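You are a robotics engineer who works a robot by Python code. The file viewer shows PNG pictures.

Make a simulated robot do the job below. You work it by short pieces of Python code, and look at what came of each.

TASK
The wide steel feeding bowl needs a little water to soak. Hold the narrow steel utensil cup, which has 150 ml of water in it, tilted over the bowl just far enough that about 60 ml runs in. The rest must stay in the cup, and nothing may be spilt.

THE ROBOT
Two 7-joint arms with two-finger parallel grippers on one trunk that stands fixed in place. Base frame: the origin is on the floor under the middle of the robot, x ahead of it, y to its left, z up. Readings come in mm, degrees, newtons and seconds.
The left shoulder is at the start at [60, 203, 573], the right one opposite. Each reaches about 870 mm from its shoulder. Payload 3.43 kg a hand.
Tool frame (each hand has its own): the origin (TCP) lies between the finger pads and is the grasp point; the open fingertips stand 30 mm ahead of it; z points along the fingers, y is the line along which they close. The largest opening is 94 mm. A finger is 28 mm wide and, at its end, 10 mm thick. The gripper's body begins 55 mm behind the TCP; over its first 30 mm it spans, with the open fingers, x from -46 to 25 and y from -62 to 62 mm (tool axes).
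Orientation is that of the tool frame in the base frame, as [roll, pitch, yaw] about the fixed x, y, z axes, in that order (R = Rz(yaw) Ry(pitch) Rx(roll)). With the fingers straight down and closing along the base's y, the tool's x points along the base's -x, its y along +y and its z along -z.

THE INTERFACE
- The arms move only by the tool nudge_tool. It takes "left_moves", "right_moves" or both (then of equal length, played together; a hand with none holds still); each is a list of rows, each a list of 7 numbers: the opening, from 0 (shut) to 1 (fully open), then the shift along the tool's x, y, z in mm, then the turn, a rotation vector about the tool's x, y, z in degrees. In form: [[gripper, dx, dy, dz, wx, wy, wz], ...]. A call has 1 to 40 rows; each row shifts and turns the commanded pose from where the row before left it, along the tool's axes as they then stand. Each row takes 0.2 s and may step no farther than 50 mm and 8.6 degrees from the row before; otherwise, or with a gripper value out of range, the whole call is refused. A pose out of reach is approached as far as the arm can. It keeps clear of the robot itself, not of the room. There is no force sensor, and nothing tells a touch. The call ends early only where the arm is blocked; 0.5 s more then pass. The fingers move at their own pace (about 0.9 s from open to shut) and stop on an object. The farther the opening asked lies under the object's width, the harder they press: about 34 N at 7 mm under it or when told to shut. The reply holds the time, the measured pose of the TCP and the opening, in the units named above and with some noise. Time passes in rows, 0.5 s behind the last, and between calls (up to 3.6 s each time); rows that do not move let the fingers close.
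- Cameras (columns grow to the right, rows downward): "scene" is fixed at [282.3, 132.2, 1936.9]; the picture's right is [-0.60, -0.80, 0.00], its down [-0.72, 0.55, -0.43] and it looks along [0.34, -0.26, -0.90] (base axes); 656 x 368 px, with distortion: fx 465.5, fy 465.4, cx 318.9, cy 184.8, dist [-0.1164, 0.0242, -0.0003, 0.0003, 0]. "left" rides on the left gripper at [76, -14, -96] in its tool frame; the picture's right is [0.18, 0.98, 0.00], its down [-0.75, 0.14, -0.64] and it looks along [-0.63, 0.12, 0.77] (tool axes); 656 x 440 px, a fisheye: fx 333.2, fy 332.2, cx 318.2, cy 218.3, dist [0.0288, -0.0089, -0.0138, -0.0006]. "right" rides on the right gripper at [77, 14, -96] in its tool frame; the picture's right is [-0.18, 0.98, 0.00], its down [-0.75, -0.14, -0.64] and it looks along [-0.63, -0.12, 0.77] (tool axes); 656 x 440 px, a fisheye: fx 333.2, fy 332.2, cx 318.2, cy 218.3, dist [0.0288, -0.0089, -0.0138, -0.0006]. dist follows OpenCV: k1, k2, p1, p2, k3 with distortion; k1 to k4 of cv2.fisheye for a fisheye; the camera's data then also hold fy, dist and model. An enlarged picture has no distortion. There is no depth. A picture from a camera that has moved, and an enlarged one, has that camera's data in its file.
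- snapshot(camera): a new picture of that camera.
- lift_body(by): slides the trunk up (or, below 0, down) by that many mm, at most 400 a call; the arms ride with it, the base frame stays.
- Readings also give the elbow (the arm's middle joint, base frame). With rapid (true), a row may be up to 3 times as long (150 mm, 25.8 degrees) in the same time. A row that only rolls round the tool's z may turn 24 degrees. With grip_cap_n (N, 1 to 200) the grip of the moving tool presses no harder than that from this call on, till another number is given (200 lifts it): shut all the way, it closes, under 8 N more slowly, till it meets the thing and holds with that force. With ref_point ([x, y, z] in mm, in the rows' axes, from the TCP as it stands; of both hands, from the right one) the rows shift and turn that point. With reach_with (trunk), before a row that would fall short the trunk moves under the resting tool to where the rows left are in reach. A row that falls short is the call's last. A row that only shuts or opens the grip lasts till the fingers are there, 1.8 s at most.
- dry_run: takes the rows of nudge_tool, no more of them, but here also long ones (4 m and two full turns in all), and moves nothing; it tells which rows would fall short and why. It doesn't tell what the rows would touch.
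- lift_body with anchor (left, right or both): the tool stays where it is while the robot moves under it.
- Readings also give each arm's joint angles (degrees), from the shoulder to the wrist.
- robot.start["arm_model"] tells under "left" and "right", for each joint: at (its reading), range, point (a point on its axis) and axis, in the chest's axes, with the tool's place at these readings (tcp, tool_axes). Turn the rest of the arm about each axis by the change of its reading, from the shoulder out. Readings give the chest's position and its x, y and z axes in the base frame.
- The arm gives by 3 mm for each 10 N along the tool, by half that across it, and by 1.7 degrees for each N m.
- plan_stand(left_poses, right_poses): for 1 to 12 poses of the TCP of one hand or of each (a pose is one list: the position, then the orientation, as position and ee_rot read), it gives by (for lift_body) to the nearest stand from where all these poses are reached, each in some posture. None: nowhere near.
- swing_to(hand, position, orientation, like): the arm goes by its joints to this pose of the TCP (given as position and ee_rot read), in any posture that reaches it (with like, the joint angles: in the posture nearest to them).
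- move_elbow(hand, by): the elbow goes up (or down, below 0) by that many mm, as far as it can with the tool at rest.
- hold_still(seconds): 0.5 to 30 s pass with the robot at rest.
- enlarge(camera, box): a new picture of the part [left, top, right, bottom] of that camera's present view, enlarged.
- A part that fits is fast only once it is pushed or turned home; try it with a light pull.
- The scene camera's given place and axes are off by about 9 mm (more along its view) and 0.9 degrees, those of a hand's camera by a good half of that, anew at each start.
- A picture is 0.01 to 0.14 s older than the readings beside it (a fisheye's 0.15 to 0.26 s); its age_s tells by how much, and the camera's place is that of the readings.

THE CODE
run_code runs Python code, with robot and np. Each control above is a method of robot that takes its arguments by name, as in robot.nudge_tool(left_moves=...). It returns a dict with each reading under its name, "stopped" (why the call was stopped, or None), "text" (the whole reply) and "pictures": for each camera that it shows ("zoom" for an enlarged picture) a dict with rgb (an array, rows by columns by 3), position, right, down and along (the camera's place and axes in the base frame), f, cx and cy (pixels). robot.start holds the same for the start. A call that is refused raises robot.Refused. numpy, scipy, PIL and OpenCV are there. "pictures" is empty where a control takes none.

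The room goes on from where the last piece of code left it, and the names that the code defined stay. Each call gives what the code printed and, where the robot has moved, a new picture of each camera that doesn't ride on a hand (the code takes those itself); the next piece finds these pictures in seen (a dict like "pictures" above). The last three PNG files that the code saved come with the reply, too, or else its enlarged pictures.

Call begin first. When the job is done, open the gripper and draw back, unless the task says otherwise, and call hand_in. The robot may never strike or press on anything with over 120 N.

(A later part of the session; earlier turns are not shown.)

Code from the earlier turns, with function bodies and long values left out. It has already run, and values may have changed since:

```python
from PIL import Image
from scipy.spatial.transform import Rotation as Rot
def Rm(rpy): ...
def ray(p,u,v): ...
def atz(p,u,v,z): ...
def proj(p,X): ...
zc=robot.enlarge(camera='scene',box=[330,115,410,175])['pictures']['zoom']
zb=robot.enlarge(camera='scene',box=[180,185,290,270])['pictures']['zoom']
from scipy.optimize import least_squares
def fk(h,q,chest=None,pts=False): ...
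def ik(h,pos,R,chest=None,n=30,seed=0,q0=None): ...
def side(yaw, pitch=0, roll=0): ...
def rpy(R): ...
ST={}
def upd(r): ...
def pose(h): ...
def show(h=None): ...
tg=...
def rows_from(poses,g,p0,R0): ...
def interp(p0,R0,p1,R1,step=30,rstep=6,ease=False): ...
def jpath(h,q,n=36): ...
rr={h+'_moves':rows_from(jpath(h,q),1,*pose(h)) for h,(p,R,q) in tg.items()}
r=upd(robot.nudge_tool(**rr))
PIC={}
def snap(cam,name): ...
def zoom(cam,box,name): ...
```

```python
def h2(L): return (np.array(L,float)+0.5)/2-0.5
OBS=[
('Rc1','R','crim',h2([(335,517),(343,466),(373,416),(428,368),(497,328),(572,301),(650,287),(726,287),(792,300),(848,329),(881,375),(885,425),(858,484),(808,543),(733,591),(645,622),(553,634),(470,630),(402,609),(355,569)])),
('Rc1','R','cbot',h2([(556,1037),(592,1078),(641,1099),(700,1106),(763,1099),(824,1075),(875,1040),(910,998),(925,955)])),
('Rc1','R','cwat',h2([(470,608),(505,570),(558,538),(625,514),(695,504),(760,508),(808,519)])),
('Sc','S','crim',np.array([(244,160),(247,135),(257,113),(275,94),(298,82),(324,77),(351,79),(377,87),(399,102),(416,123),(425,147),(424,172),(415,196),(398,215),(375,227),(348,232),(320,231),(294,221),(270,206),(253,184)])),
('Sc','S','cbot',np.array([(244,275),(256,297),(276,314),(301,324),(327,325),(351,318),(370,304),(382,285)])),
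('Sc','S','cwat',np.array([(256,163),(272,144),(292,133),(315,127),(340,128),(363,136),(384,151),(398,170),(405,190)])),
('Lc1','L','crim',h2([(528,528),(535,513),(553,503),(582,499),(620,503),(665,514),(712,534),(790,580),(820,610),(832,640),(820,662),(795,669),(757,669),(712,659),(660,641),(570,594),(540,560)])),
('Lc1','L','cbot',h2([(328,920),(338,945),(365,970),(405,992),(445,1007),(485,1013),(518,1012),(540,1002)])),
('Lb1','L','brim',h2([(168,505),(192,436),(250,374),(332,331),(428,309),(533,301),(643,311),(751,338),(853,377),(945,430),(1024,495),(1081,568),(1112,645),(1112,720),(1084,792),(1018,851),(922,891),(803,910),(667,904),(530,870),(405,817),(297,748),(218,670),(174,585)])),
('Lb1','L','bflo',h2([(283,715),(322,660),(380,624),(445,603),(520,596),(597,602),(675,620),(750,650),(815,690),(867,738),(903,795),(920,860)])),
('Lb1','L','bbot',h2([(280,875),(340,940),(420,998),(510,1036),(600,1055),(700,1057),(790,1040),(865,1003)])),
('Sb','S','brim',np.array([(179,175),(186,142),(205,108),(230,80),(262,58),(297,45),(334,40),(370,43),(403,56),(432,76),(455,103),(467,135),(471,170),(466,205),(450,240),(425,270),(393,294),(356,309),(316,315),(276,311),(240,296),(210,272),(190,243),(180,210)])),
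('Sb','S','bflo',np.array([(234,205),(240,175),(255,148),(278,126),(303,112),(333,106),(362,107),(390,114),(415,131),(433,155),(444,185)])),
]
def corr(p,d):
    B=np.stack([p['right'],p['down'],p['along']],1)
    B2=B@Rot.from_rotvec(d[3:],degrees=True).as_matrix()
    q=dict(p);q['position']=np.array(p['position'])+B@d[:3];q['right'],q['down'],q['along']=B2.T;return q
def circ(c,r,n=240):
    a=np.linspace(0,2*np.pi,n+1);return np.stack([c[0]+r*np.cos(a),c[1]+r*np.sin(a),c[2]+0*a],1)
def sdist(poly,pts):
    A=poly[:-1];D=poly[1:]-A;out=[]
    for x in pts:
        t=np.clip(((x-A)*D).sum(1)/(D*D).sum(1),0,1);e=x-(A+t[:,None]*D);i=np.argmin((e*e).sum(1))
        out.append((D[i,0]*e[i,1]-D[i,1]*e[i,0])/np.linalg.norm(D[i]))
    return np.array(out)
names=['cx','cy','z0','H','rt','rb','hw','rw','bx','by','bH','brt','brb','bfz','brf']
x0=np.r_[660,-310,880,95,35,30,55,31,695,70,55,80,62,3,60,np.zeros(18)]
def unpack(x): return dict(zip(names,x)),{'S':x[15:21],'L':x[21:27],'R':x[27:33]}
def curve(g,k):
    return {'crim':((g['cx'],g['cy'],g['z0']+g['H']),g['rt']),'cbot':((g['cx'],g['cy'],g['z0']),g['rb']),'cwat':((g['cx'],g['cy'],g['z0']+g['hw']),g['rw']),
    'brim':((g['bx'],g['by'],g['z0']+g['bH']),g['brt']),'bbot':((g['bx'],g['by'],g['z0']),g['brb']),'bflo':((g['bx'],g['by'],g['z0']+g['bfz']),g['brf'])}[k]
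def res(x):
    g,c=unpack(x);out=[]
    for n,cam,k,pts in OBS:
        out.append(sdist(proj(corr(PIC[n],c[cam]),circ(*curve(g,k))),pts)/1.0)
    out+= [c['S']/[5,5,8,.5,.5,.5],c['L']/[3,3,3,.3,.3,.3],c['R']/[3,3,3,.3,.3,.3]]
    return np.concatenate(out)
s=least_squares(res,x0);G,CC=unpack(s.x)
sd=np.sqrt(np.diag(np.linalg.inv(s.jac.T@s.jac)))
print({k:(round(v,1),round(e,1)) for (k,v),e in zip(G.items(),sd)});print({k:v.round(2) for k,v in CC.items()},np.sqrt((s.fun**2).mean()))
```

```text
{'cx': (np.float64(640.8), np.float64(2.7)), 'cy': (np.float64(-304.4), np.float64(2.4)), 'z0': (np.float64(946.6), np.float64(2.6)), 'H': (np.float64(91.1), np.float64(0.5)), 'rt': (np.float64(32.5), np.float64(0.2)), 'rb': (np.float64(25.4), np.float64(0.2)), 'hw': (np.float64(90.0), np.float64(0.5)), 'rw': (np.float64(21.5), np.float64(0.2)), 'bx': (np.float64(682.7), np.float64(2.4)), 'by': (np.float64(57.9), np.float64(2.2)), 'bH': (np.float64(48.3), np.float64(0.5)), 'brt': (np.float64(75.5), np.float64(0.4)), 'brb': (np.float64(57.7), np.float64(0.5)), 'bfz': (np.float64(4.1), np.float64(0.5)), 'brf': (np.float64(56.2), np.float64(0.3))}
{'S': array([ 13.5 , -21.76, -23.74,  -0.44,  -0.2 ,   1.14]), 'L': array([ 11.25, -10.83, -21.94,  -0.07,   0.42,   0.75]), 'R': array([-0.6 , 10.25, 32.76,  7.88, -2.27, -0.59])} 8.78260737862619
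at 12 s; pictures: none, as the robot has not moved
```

```python
def res(x,obs=None):
    g,c=unpack(x);out=[]
    for n,cam,k,pts in (obs or OBS):
        p=corr(PIC[n],c[cam]);cen,r=curve(g,k)
        P=np.array([atz(p,u,v,cen[2]) for u,v in pts])
        e=np.hypot(P[:,0]-cen[0],P[:,1]-cen[1])-r
        out.append(e/{'S':.5,'L':.5,'R':.25}[cam])
    out+= [c['S']/[5,5,8,.5,.5,.5],c['L']/[3,3,3,.3,.3,.3],c['R']/[3,3,3,.3,.3,.3]]
    return np.concatenate(out)
x0=np.r_[655,-305,900,95,33,28,60,29,690,70,50,78,60,3,58,np.zeros(18)]
s=least_squares(res,x0);G,CC=unpack(s.x)
sd=np.sqrt(np.diag(np.linalg.inv(s.jac.T@s.jac)))
print({k:(float(round(v,1)),float(round(e,1))) for (k,v),e in zip(G.items(),sd)});print({k:v.round(2) for k,v in CC.items()},np.sqrt((s.fun**2).mean()))
```

```text
{'cx': (655.9, 2.8), 'cy': (-296.5, 2.4), 'z0': (921.0, 2.7), 'H': (85.6, 0.5), 'rt': (34.2, 0.2), 'rb': (28.6, 0.2), 'hw': (57.2, 0.4), 'rw': (29.3, 0.3), 'bx': (688.5, 2.5), 'by': (68.2, 2.2), 'bH': (48.1, 0.5), 'brt': (74.4, 0.4), 'brb': (56.5, 0.6), 'bfz': (3.5, 0.5), 'brf': (55.8, 0.3)}
{'S': array([-7.33, -3.37,  6.25, -0.  ,  0.12,  0.31]), 'L': array([ 2.62,  0.21,  0.23, -0.34, -0.31, -0.06]), 'R': array([-1.33,  0.48, -0.19, -0.07, -0.19,  0.07])} 0.9596724789544573
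at 12 s; pictures: none, as the robot has not moved
```

```python
GR={'left':1,'right':1}
def go(h,p,R,step=25,rstep=5,ease=True,g=None,dry=False,**kw):
    if g is not None: GR[h]=g
    p0,R0=pose(h)
    rows=rows_from(interp(p0,R0,p,R,step,rstep,ease),GR[h],p0,R0)
    if dry: print(robot.dry_run(**{h+'_moves':rows})['text']);return
    for i in range(0,len(rows),40):
        r=upd(robot.nudge_tool(**{h+'_moves':rows[i:i+40]},**kw))
        if 'out of reach' in r['text'] or r['stopped']: print(r['text']);break
    show(h);return r
def zoom_at(cam,X,half,name):
    p=robot.snapshot(camera=cam)['pictures'][cam];u,v=proj(p,X)[0]
    W,H=p['rgb'].shape[1],p['rgb'].shape[0]
    return zoom(cam,[int(max(0,u-half)),int(max(0,v-half)),int(min(W,u+half)),int(min(H,v+half))],name)
go('right',[612,-327,1075],side(35,15))
upd(robot.hold_still(seconds=0.5))
snap('right','R2');zoom_at('right',[656,-296,985],85,'Rc2');
```

```text
right [610.0, -326.7, 1074.4] [-179.4, -75.0, 34.5] gap 93.9 q [41.9, 19.4, 52.8, 50.0, 11.8, 58.8, 133.2] el [179.0, -377.6, 969.3]
at 15 s; pictures: scene, R2.png, Rc2.png
```

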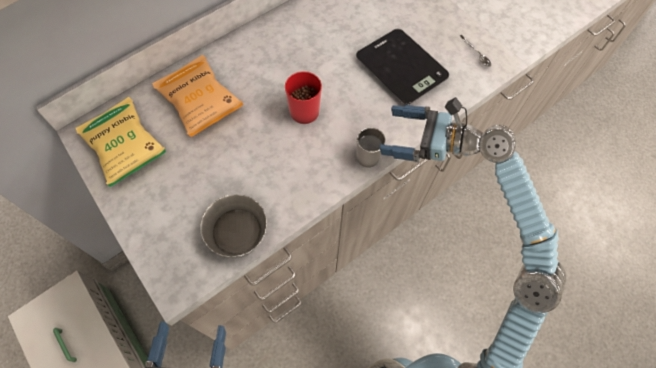

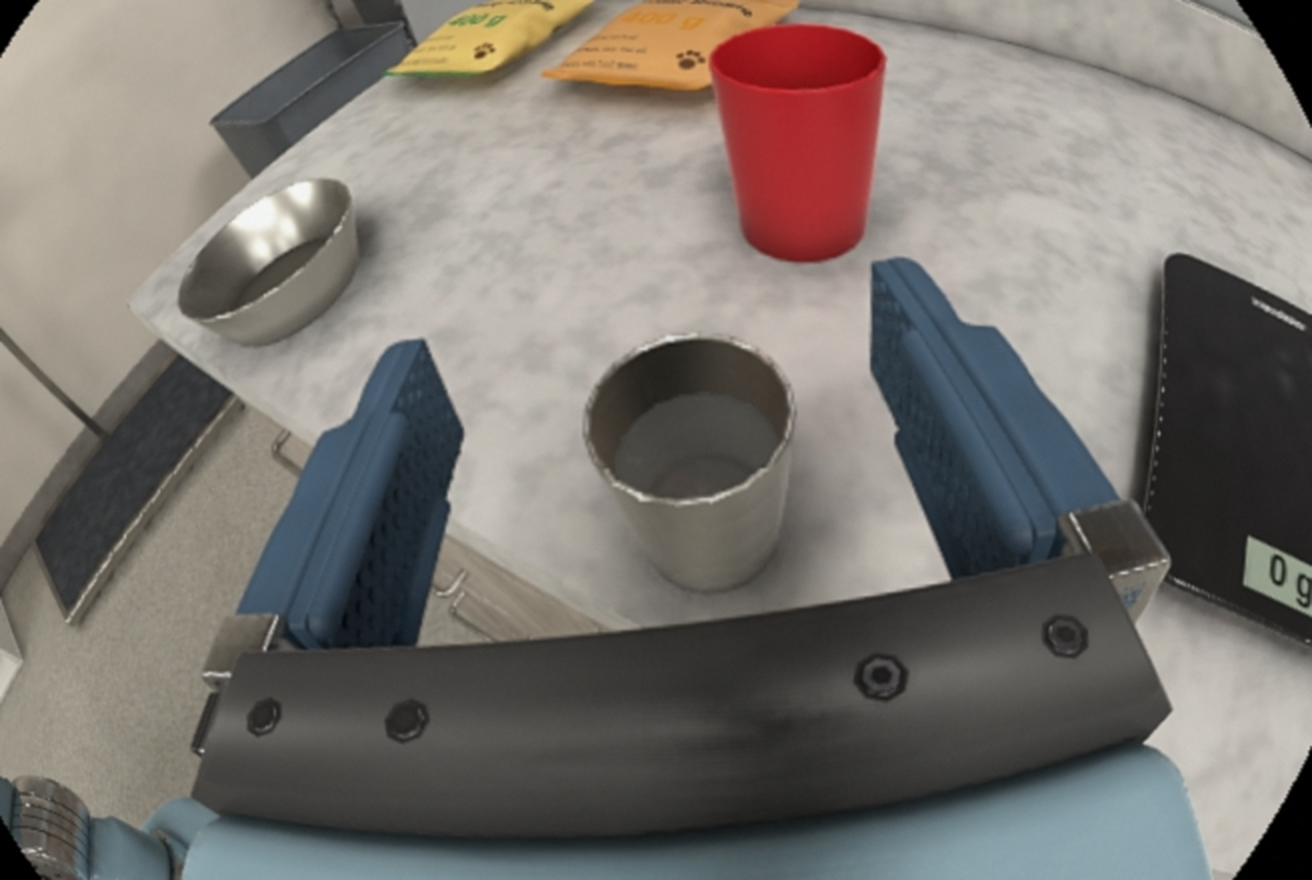

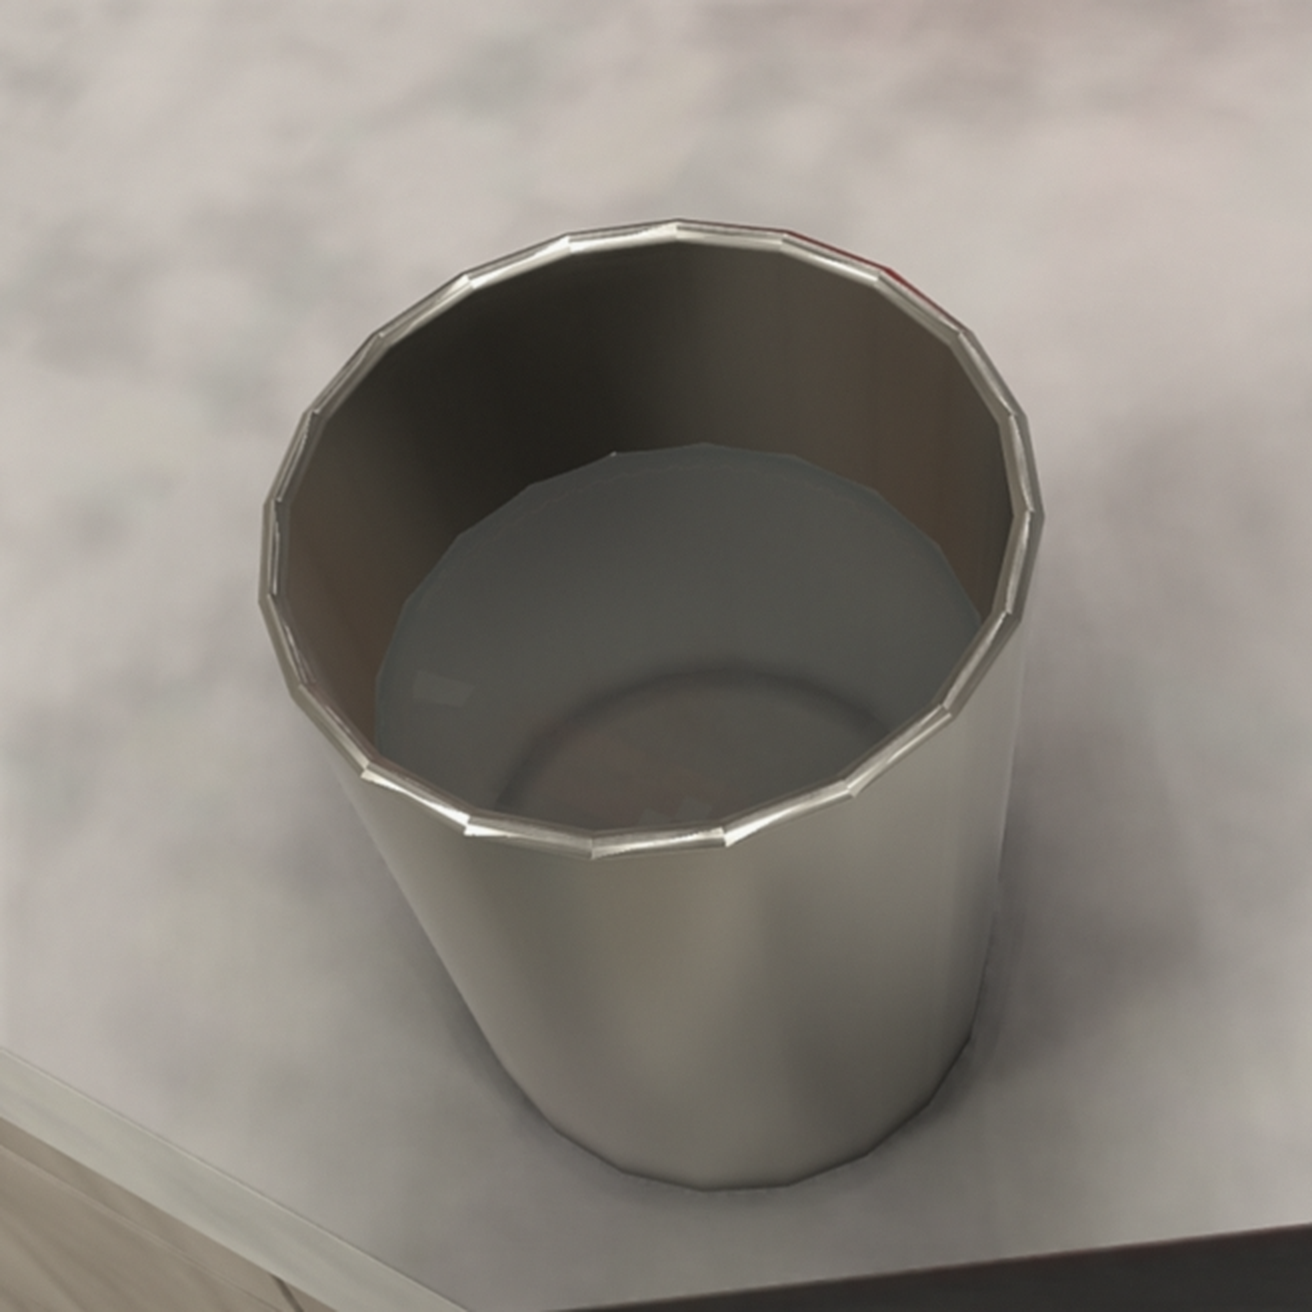

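```python
OBS+=[('Rc2','R','crim',h2([(679,218),(789,230),(889,268),(970,330),(1026,416),(1044,517),(1021,623),(957,719),(855,799),(728,848),(592,860),(466,837),(362,780),(292,699),(258,602),(264,502),(303,409),(372,331),(463,271),(567,233)])),
('Rc2','R','cin',h2([(679,241),(781,252),(873,288),(950,346),(1000,422),(1013,515),(571,252),(474,290),(390,346),(326,418),(290,502),(286,595)])),
('Rc2','R','cwat',h2([(375,680),(404,603),(458,535),(531,484),(615,452),(705,443),(796,456),(876,491),(940,547),(983,617)])),
('Rc2','R','cbot',h2([(548,1125),(620,1168),(704,1190),(790,1186),(866,1156),(930,1104),(973,1036)])),
('Rc2','R','cflo',h2([(500,795),(540,738),(600,697),(660,675),(730,667),(800,680),(860,710),(885,730)]))]
names=['cx','cy','z0','H','rt','rb','hw','rw','bx','by','bH','brt','brb','bfz','brf','ri','fz','rf']
def unpack(x): n=len(names);return dict(zip(names,x)),{'S':x[n:n+6],'L':x[n+6:n+12],'R':x[n+12:n+18]}
_curve=curve
def curve(g,k):
    if k=='cin': return (g['cx'],g['cy'],g['z0']+g['H']-0.5),g['ri']
    if k=='cflo': return (g['cx'],g['cy'],g['z0']+g['fz']),g['rf']
    return _curve(g,k)
def fit():
    global G,CC,s
    x0=np.r_[656,-296,921,86,34,28.5,57,30,688,68,48,74,57,3,56,32,3,27,np.zeros(18)]
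    s=least_squares(res,x0);G,CC=unpack(s.x)
    sd=np.sqrt(np.diag(np.linalg.inv(s.jac.T@s.jac)))
    print({k:(float(round(v,1)),float(round(e,1))) for (k,v),e in zip(G.items(),sd)});print({k:v.round(2) for k,v in CC.items()},np.sqrt((s.fun**2).mean()))
fit()
hd=np.array([np.cos(np.radians(35)),np.sin(np.radians(35)),0])
C=np.array([G['cx'],G['cy'],0])
go('right',C-hd*110+[0,0,1060],side(35,5))
go('right',C-hd*100+[0,0,985],side(35,0))
upd(robot.hold_still(seconds=0.5))
snap('right','R3');zoom_at('right',[656,-296,965],100,'Rc3');
```

```text
{'cx': (655.4, 2.3), 'cy': (-296.2, 2.1), 'z0': (922.2, 2.2), 'H': (85.3, 0.2), 'rt': (34.1, 0.0), 'rb': (28.6, 0.1), 'hw': (56.6, 0.2), 'rw': (29.7, 0.1), 'bx': (687.8, 2.1), 'by': (67.9, 2.1), 'bH': (48.0, 0.5), 'brt': (74.2, 0.2), 'brb': (56.4, 0.5), 'bfz': (3.5, 0.5), 'brf': (55.7, 0.2), 'ri': (31.8, 0.1), 'fz': (21.8, 0.9), 'rf': (24.9, 0.5)}
{'S': array([-7.95, -2.48,  6.7 ,  0.05,  0.17,  0.29]), 'L': array([ 3.32, -0.27,  0.37, -0.31, -0.29, -0.04]), 'R': array([-1.48,  0.57, -0.13,  0.04, -0.26, -0.05])} 0.9093773223762446
right [567.8, -359.2, 1060.5] [-178.7, -85.3, 33.4] gap 93.9 q [77.6, 10.1, 70.1, 70.4, 45.0, 52.3, 108.3] el [109.4, -376.5, 983.8]
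right [571.1, -351.2, 985.5] [178.5, -89.8, 36.9] gap 93.9 q [90.7, 11.8, 78.8, 87.9, 62.6, 46.6, 84.1] el [95.3, -389.9, 976.3]
at 18 s; pictures: scene, R3.png, Rc3.png
```

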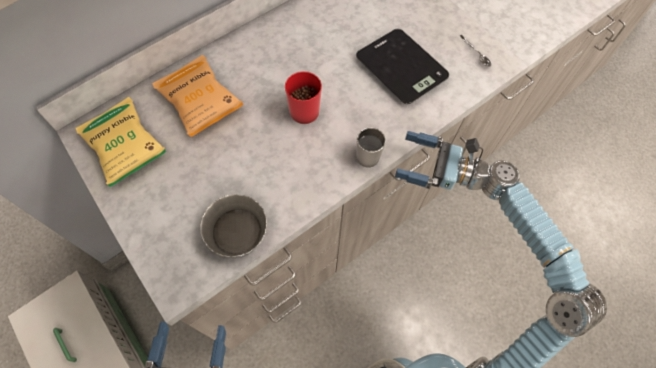

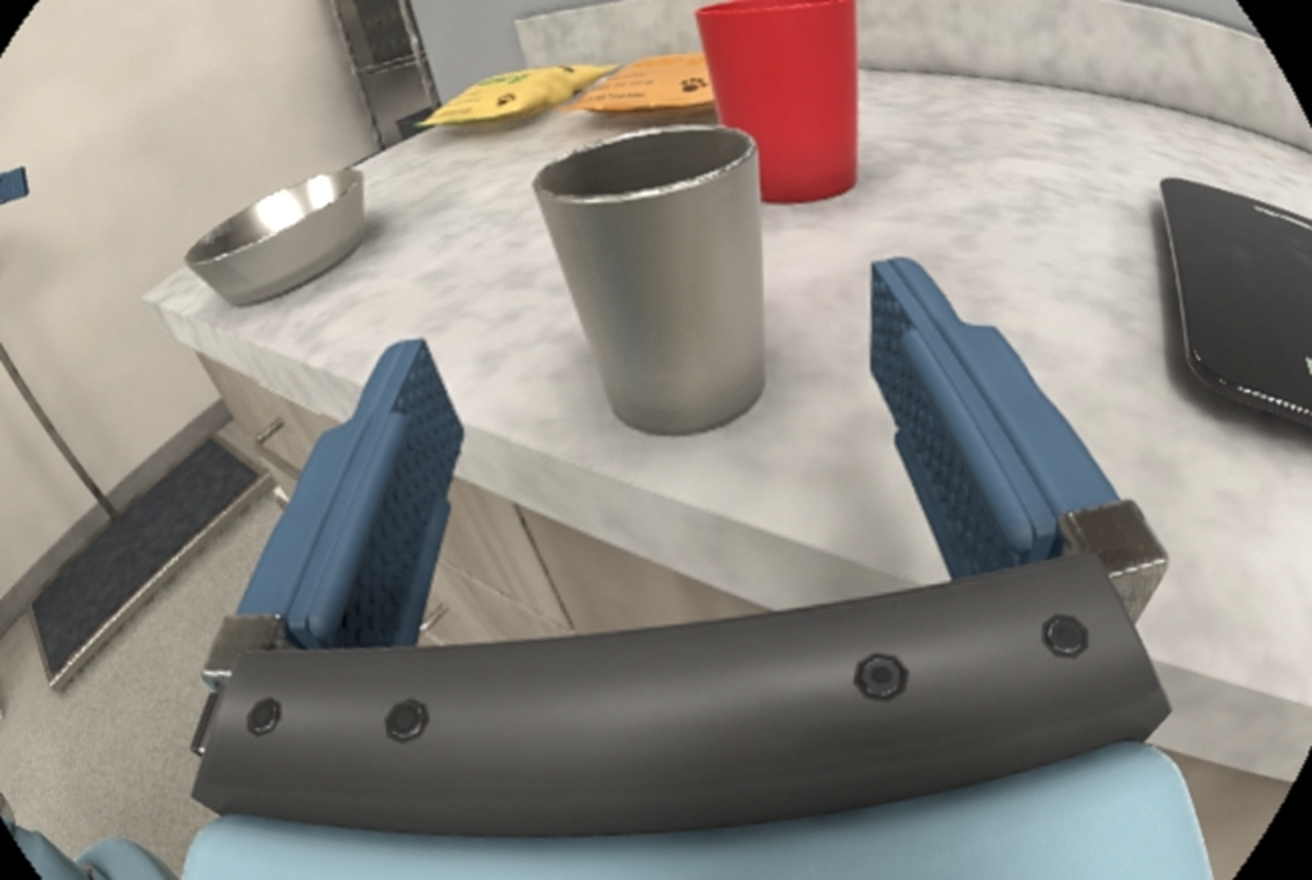

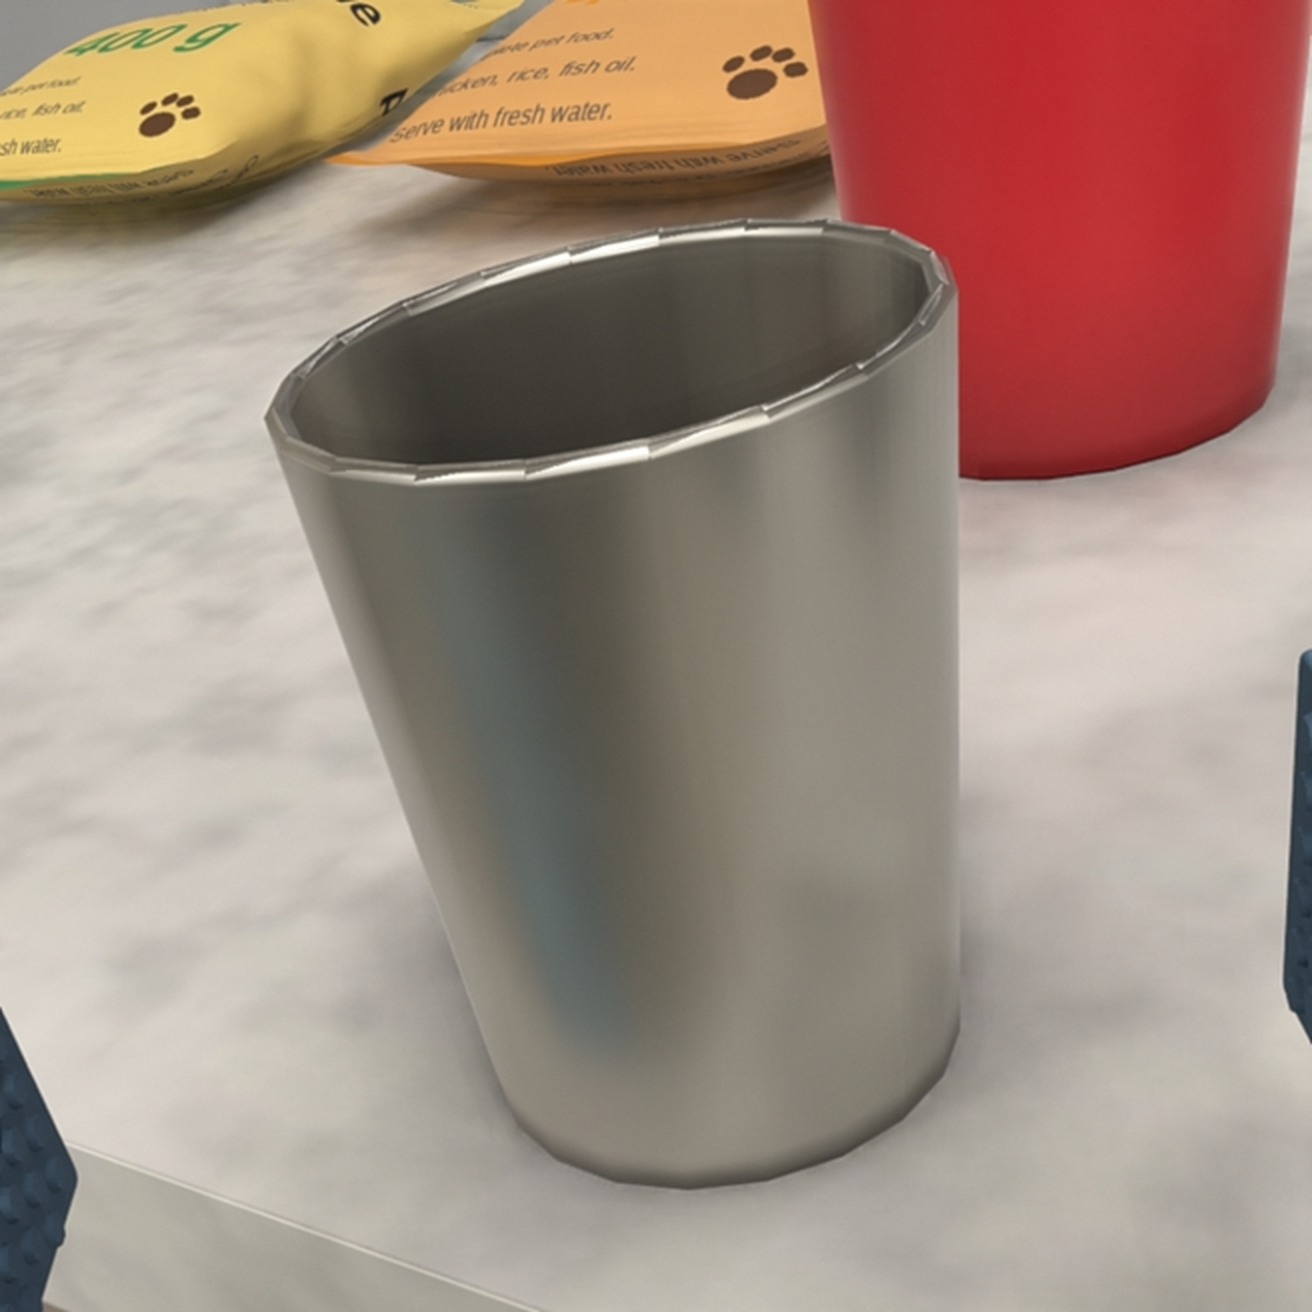

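```python
OBS+=[('Rc3','R','crim',h2([(265,417),(281,379),(331,338),(403,300),(483,269),(570,244),(660,227),(747,218),(826,219),(892,229),(940,253),(958,290),(930,330),(865,375),(767,420),(650,458),(527,477),(416,484),(329,474),(277,450)])),
('Rc3','R','cbot',h2([(518,1126),(553,1160),(615,1182),(692,1189),(771,1180),(845,1156),(905,1119),(946,1073),(960,1027)]))]
fit();show('right')
def vol(theta,ri,rb,Hin,level=None):
    # water kept (ml) at tilt theta, surface through the lip; or upright at given level
    z=(np.arange(400)+.5)/400*Hin;r=rb+(ri-rb)*z/Hin
    if level is not None: return (np.pi*r**2*(z<level)).sum()*Hin/400/1000
    x=np.clip((ri-(Hin-z)/np.tan(np.radians(theta)))/r,-1,1)
    return (r**2*(np.arccos(x)-x*np.sqrt(1-x*x))).sum()*Hin/400/1000
for ri,rb,Hin,lv in [(31.8,26.6,83,54.6),(32.5,27.2,83.5,54.6),(33,27.6,84,55)]:
    print(ri,rb,Hin,'V0',vol(0,ri,rb,Hin,lv),[ (t,round(vol(t,ri,rb,Hin))) for t in range(38,66,2)])
```

```text
{'cx': (654.6, 1.3), 'cy': (-299.5, 1.7), 'z0': (917.7, 0.7), 'H': (85.6, 0.2), 'rt': (34.3, 0.0), 'rb': (29.2, 0.1), 'hw': (56.3, 0.2), 'rw': (30.1, 0.1), 'bx': (687.7, 1.6), 'by': (67.1, 1.7), 'bH': (48.3, 0.5), 'brt': (74.7, 0.2), 'brb': (56.7, 0.5), 'bfz': (3.5, 0.5), 'brf': (56.1, 0.2), 'ri': (32.1, 0.1), 'fz': (20.8, 0.9), 'rf': (25.2, 0.5)}
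{'S': array([-7.05, -3.66,  3.88, -0.08,  0.23,  0.36]), 'L': array([ 2.82,  2.34,  1.49, -0.37, -0.26,  0.03]), 'R': array([ 0.65,  3.25, -0.54, -0.33, -0.11, -0.  ])} 1.109706101740257
right [571.1, -351.3, 985.5] [-174.0, -89.7, 29.5] gap 93.9 q [90.6, 11.8, 78.8, 87.9, 62.5, 46.7, 84.3] el [95.3, -389.9, 976.3]
31.8 26.6 83 V0 137.56744584283666 [(38, 149), (40, 144), (42, 139), (44, 134), (46, 128), (48, 122), (50, 115), (52, 108), (54, 100), (56, 92), (58, 83), (60, 75), (62, 67), (64, 59)]
32.5 27.2 83.5 V0 144.0348987855274 [(38, 156), (40, 151), (42, 145), (44, 139), (46, 133), (48, 126), (50, 119), (52, 112), (54, 103), (56, 95), (58, 86), (60, 77), (62, 69), (64, 61)]
33 27.6 84 V0 149.2652129830809 [(38, 161), (40, 155), (42, 150), (44, 143), (46, 137), (48, 130), (50, 123), (52, 115), (54, 106), (56, 97), (58, 88), (60, 79), (62, 70), (64, 62)]
at 18 s; pictures: none, as the robot has not moved
```

```python
p,R=pose('right')
for cc in (np.zeros(6),CC['R']):
    pc=corr(PIC['R3'],cc);o=R.T@(np.array(pc['position'])-p)
    out=[]
    for uv in h2([(424,340),(464,432),(872,263),(871,368)]):
        d=R.T@ray(pc,*uv);out.append((o+d*(30-o[2])/d[2]).round(1))
    print(o.round(1),out)
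C=np.array([655,-298,0.])
RG=side(35,20)
go('right',C-hd*85+[0,0,975],RG)
upd(robot.hold_still(seconds=0.5));show('right')
go('right',C-hd*45+[0,0,963],RG,step=12)
upd(robot.hold_still(seconds=0.5));show('right')
snap('right','R4');
```

```text
[ 77.3  14.5 -96. ] [array([ 11.2, -46.6,  30. ]), array([-16.4, -46.5,  30. ]), array([12. , 53.7, 30. ]), array([-15.6,  53.8,  30. ])]
[ 75.1  14.8 -98.5] [array([  6.8, -48.2,  30. ]), array([-21.6, -48.3,  30. ]), array([ 7.6, 54.3, 30. ]), array([-20.7,  54.5,  30. ])]
right [586.7, -350.1, 974.1] [-180.0, -69.9, 34.8] gap 93.9 q [66.8, 12.1, 61.1, 74.2, 27.8, 52.0, 115.6] el [124.2, -380.9, 979.4]
right [586.6, -349.9, 974.0] [179.9, -69.9, 34.9] gap 93.9 q [66.8, 12.1, 61.1, 74.3, 27.8, 52.0, 115.5] el [124.2, -380.9, 979.4]
right [618.0, -322.3, 964.9] [-179.5, -70.4, 34.4] gap 93.9 q [56.9, 16.4, 58.1, 73.3, 20.9, 46.7, 120.2] el [148.7, -388.1, 970.7]
right [618.0, -322.4, 964.8] [-179.5, -70.4, 34.4] gap 93.9 q [57.0, 16.4, 58.1, 73.4, 20.9, 46.7, 120.2] el [148.7, -388.1, 970.7]
at 23 s; pictures: scene, R4.png
```

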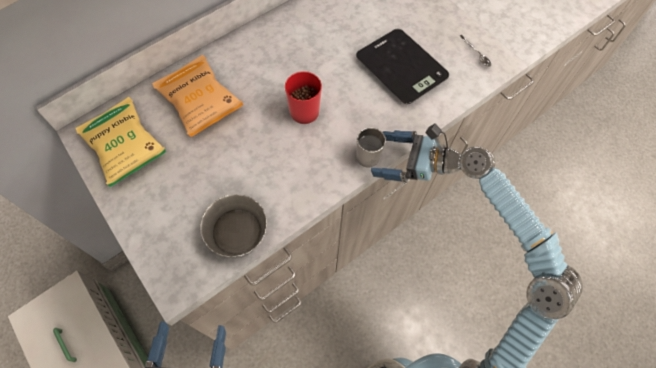

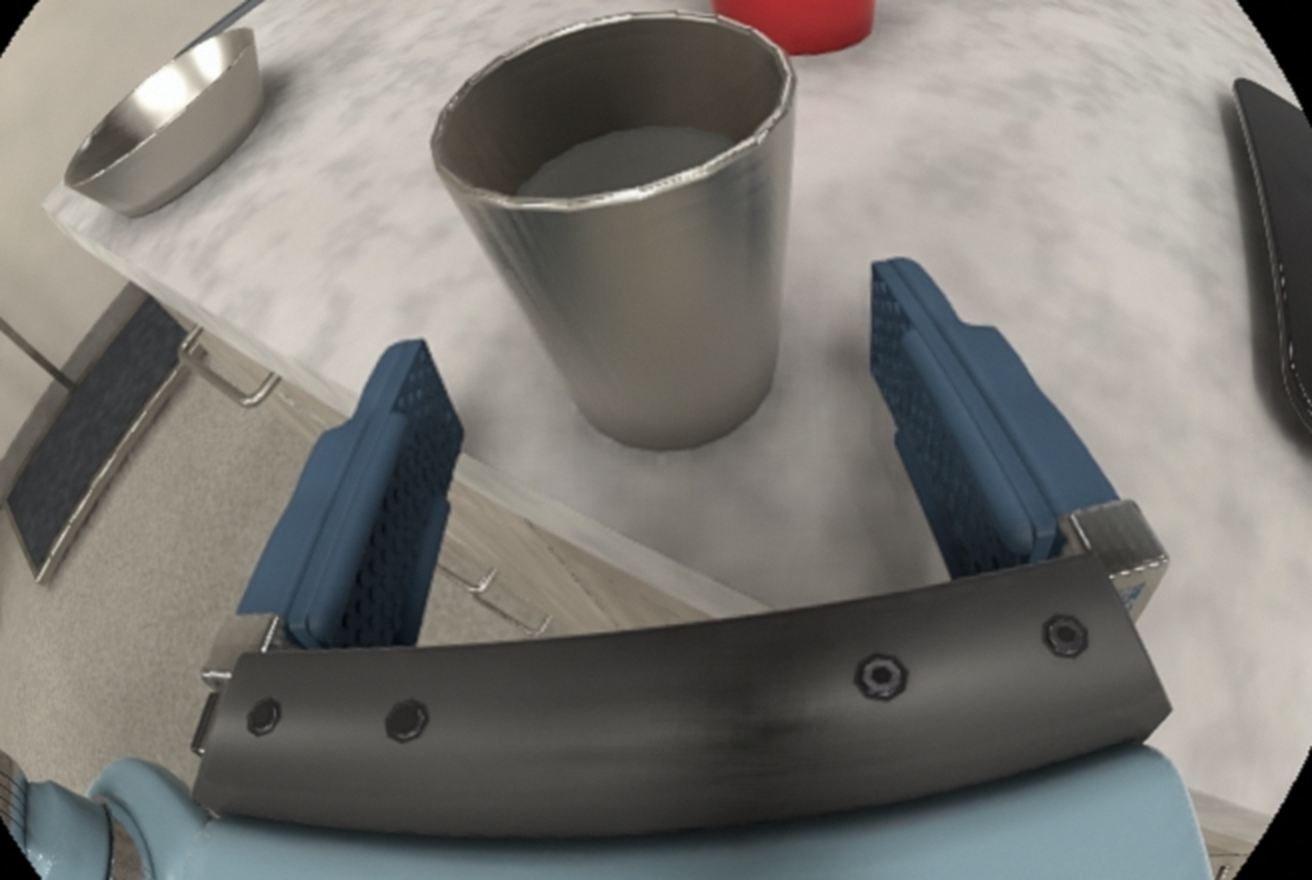

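```python
def fitcirc(p,pts,r,c0):
    def f(c):
        P=np.array([atz(p,u,v,c[2]) for u,v in pts]);return np.hypot(P[:,0]-c[0],P[:,1]-c[1])-r
    s=least_squares(f,c0);return s.x,np.sqrt((s.fun**2).mean())
rim4=h2([(430,148),(441,112),(476,72),(525,40),(578,20),(632,11),(684,10),(730,14),(768,33),(792,60),(797,85),(787,113),(760,141),(712,174),(648,198),(576,211),(508,209),(457,193)])
bot4=h2([(580,412),(598,431),(628,445),(664,450),(700,445),(735,428),(760,407),(773,388)])
p,R=pose('right')
for pts,r,z in((rim4,34.3,1005),(bot4,29,920)):
    c,e=fitcirc(PIC['R4'],pts,r,[655,-298,z]);print(c.round(1),e,(R.T@(c-p)).round(1),'fwd',(c-p)@hd)
```

```text
[ 657.9 -298.7 1008.8] 0.49389999445738925 [57.   3.2 28.9] fwd 46.331767608130086
[ 656.5 -300.   928.6] 0.11289484766006655 [-19.2   3.7  54. ] fwd 44.40456064434514
at 23 s; pictures: none, as the robot has not moved
```

```python
p,R=pose('right')
go('right',p+hd*45+[0,0,-2],RG,step=8)
upd(robot.hold_still(seconds=0.5));show('right')
snap('right','R5');zoom_at('left',[640,-310,960],60,'Lc5');
```

```text
right [654.4, -297.5, 962.9] [-179.6, -69.7, 34.7] gap 93.9 q [43.7, 21.8, 51.9, 66.9, 11.5, 45.3, 127.5] el [185.6, -385.9, 954.9]
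right [654.4, -297.5, 962.8] [-179.6, -69.8, 34.7] gap 93.9 q [43.7, 21.8, 51.9, 67.0, 11.5, 45.3, 127.5] el [185.6, -385.9, 954.9]
at 25 s; pictures: scene, R5.png, Lc5.png
```

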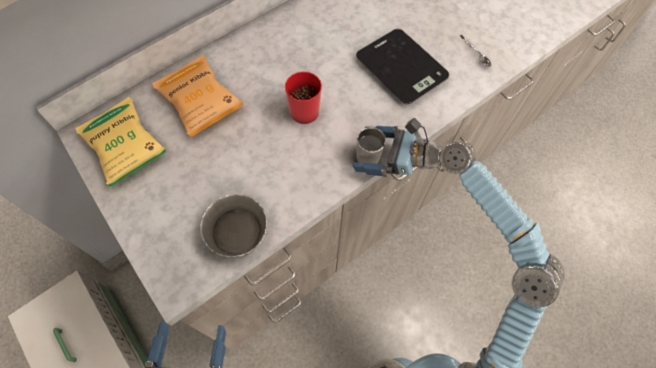

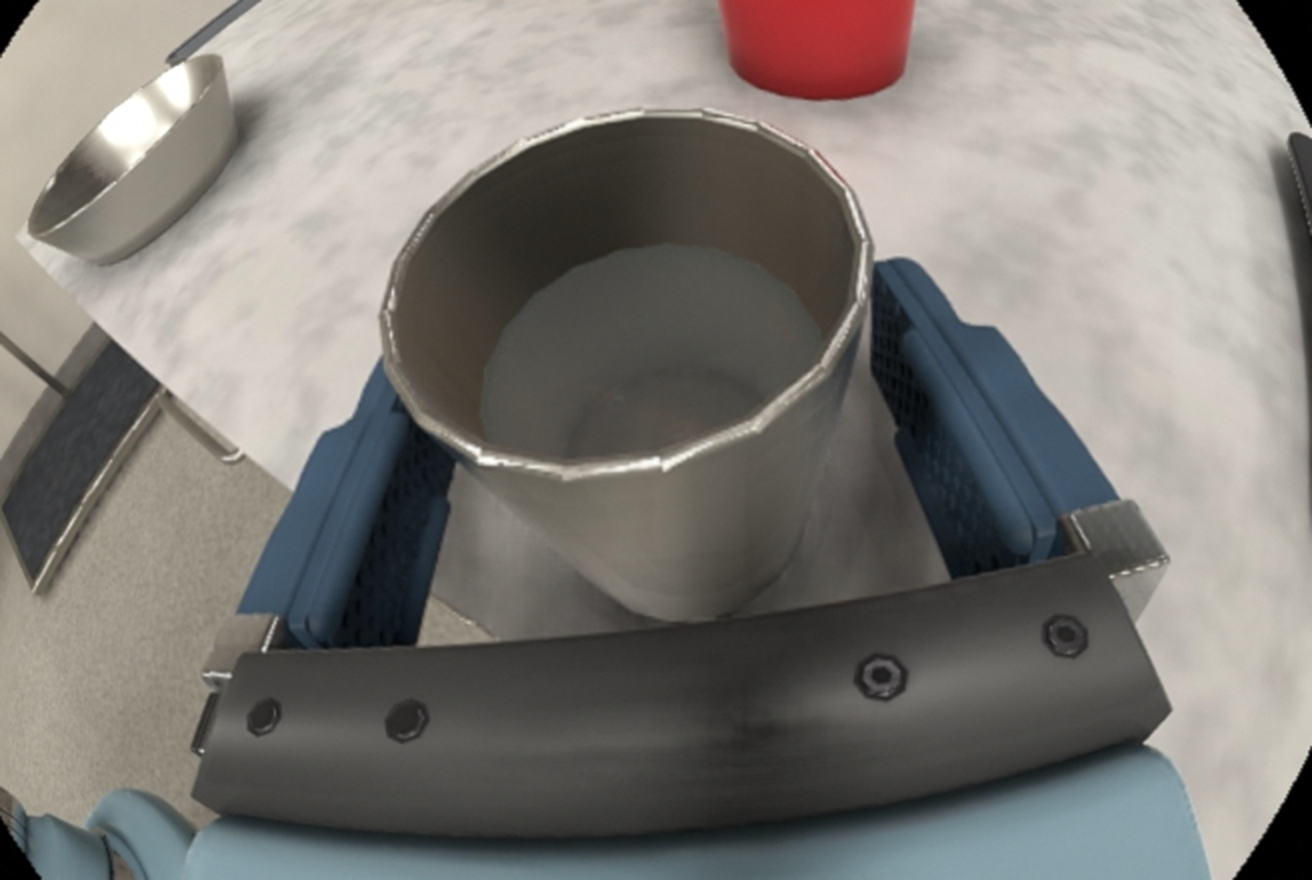

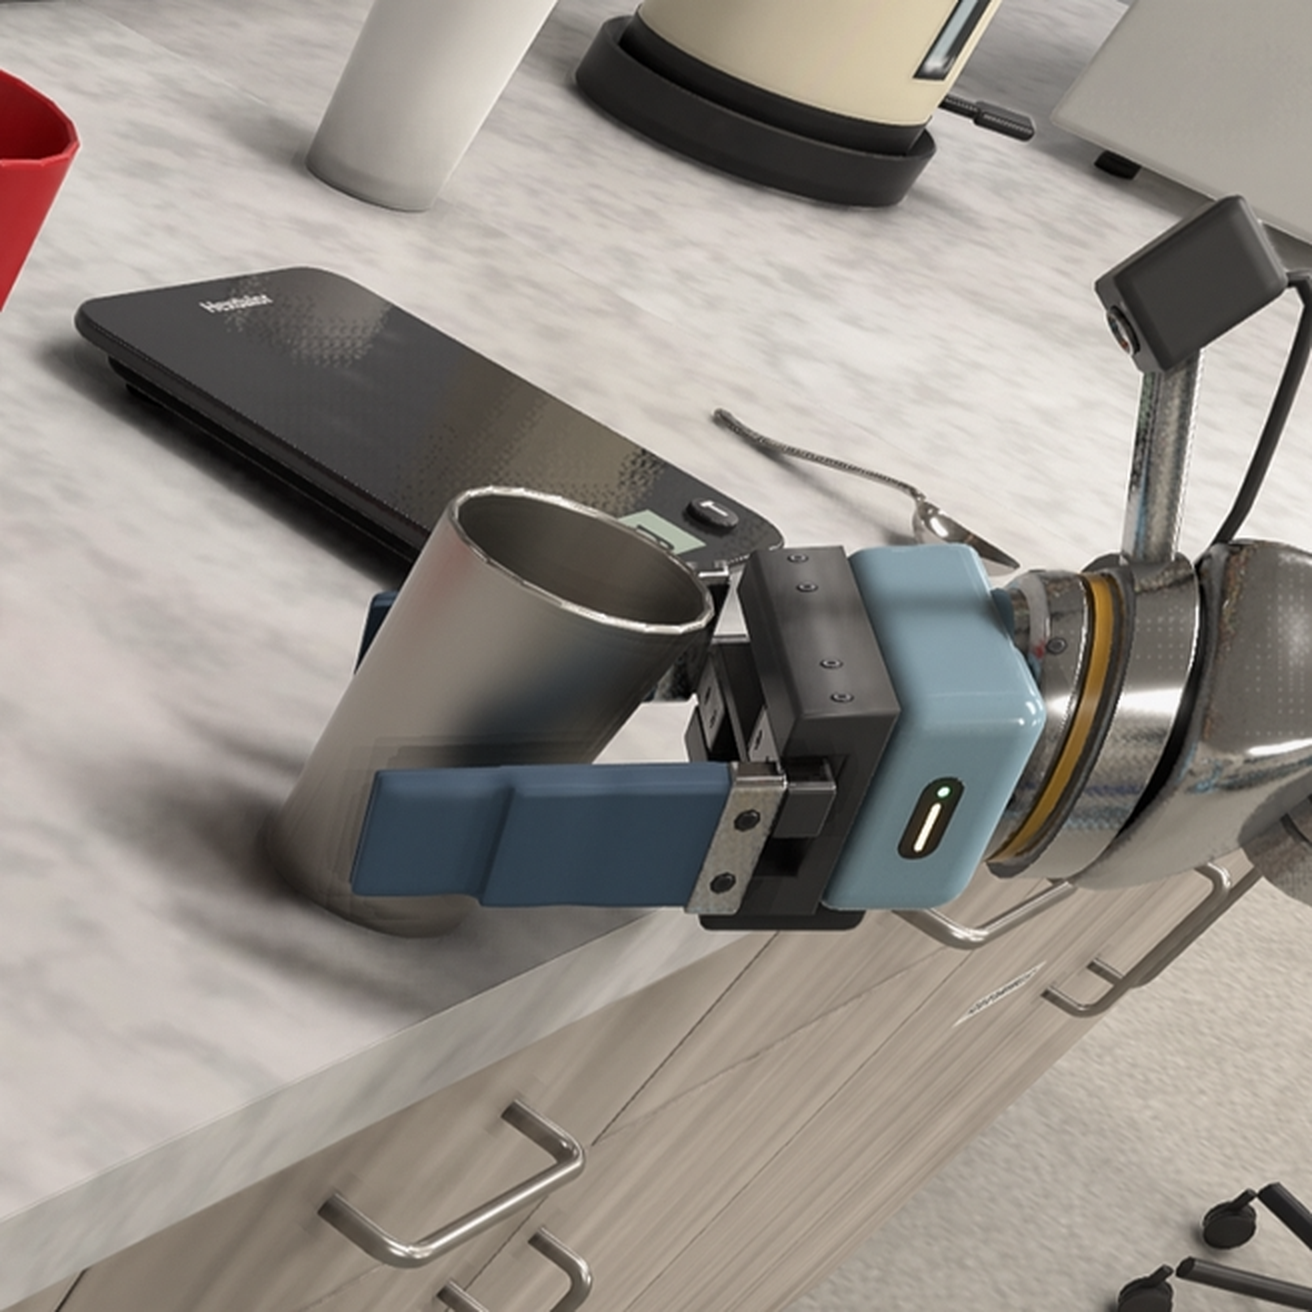

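```python
BOX=[180,45,450,250]
zoom('right',BOX,'Rz5')
rows=[[g,0,0,0,0,0,0] for g in (0.88,0.8,0.75,0.71,0.67,0.63,0.58,0.5,0.5,0.5,0.5)]
r=upd(robot.nudge_tool(right_moves=rows));GR['right']=0.5;show('right')
upd(robot.hold_still(seconds=1));show('right')
PG,RGm=pose('right')
zoom('right',BOX,'Rz6');snap('right','R6');
```

```text
right [654.3, -297.4, 963.0] [179.5, -69.7, 35.4] gap 65.9 q [43.7, 21.8, 51.8, 67.1, 11.5, 45.1, 127.3] el [185.6, -385.9, 954.9]
right [654.3, -297.3, 963.0] [179.5, -69.7, 35.4] gap 65.9 q [43.7, 21.8, 51.8, 67.1, 11.5, 45.1, 127.3] el [185.6, -385.9, 954.9]
at 29 s; pictures: scene, Rz5.png, Rz6.png, R6.png
```

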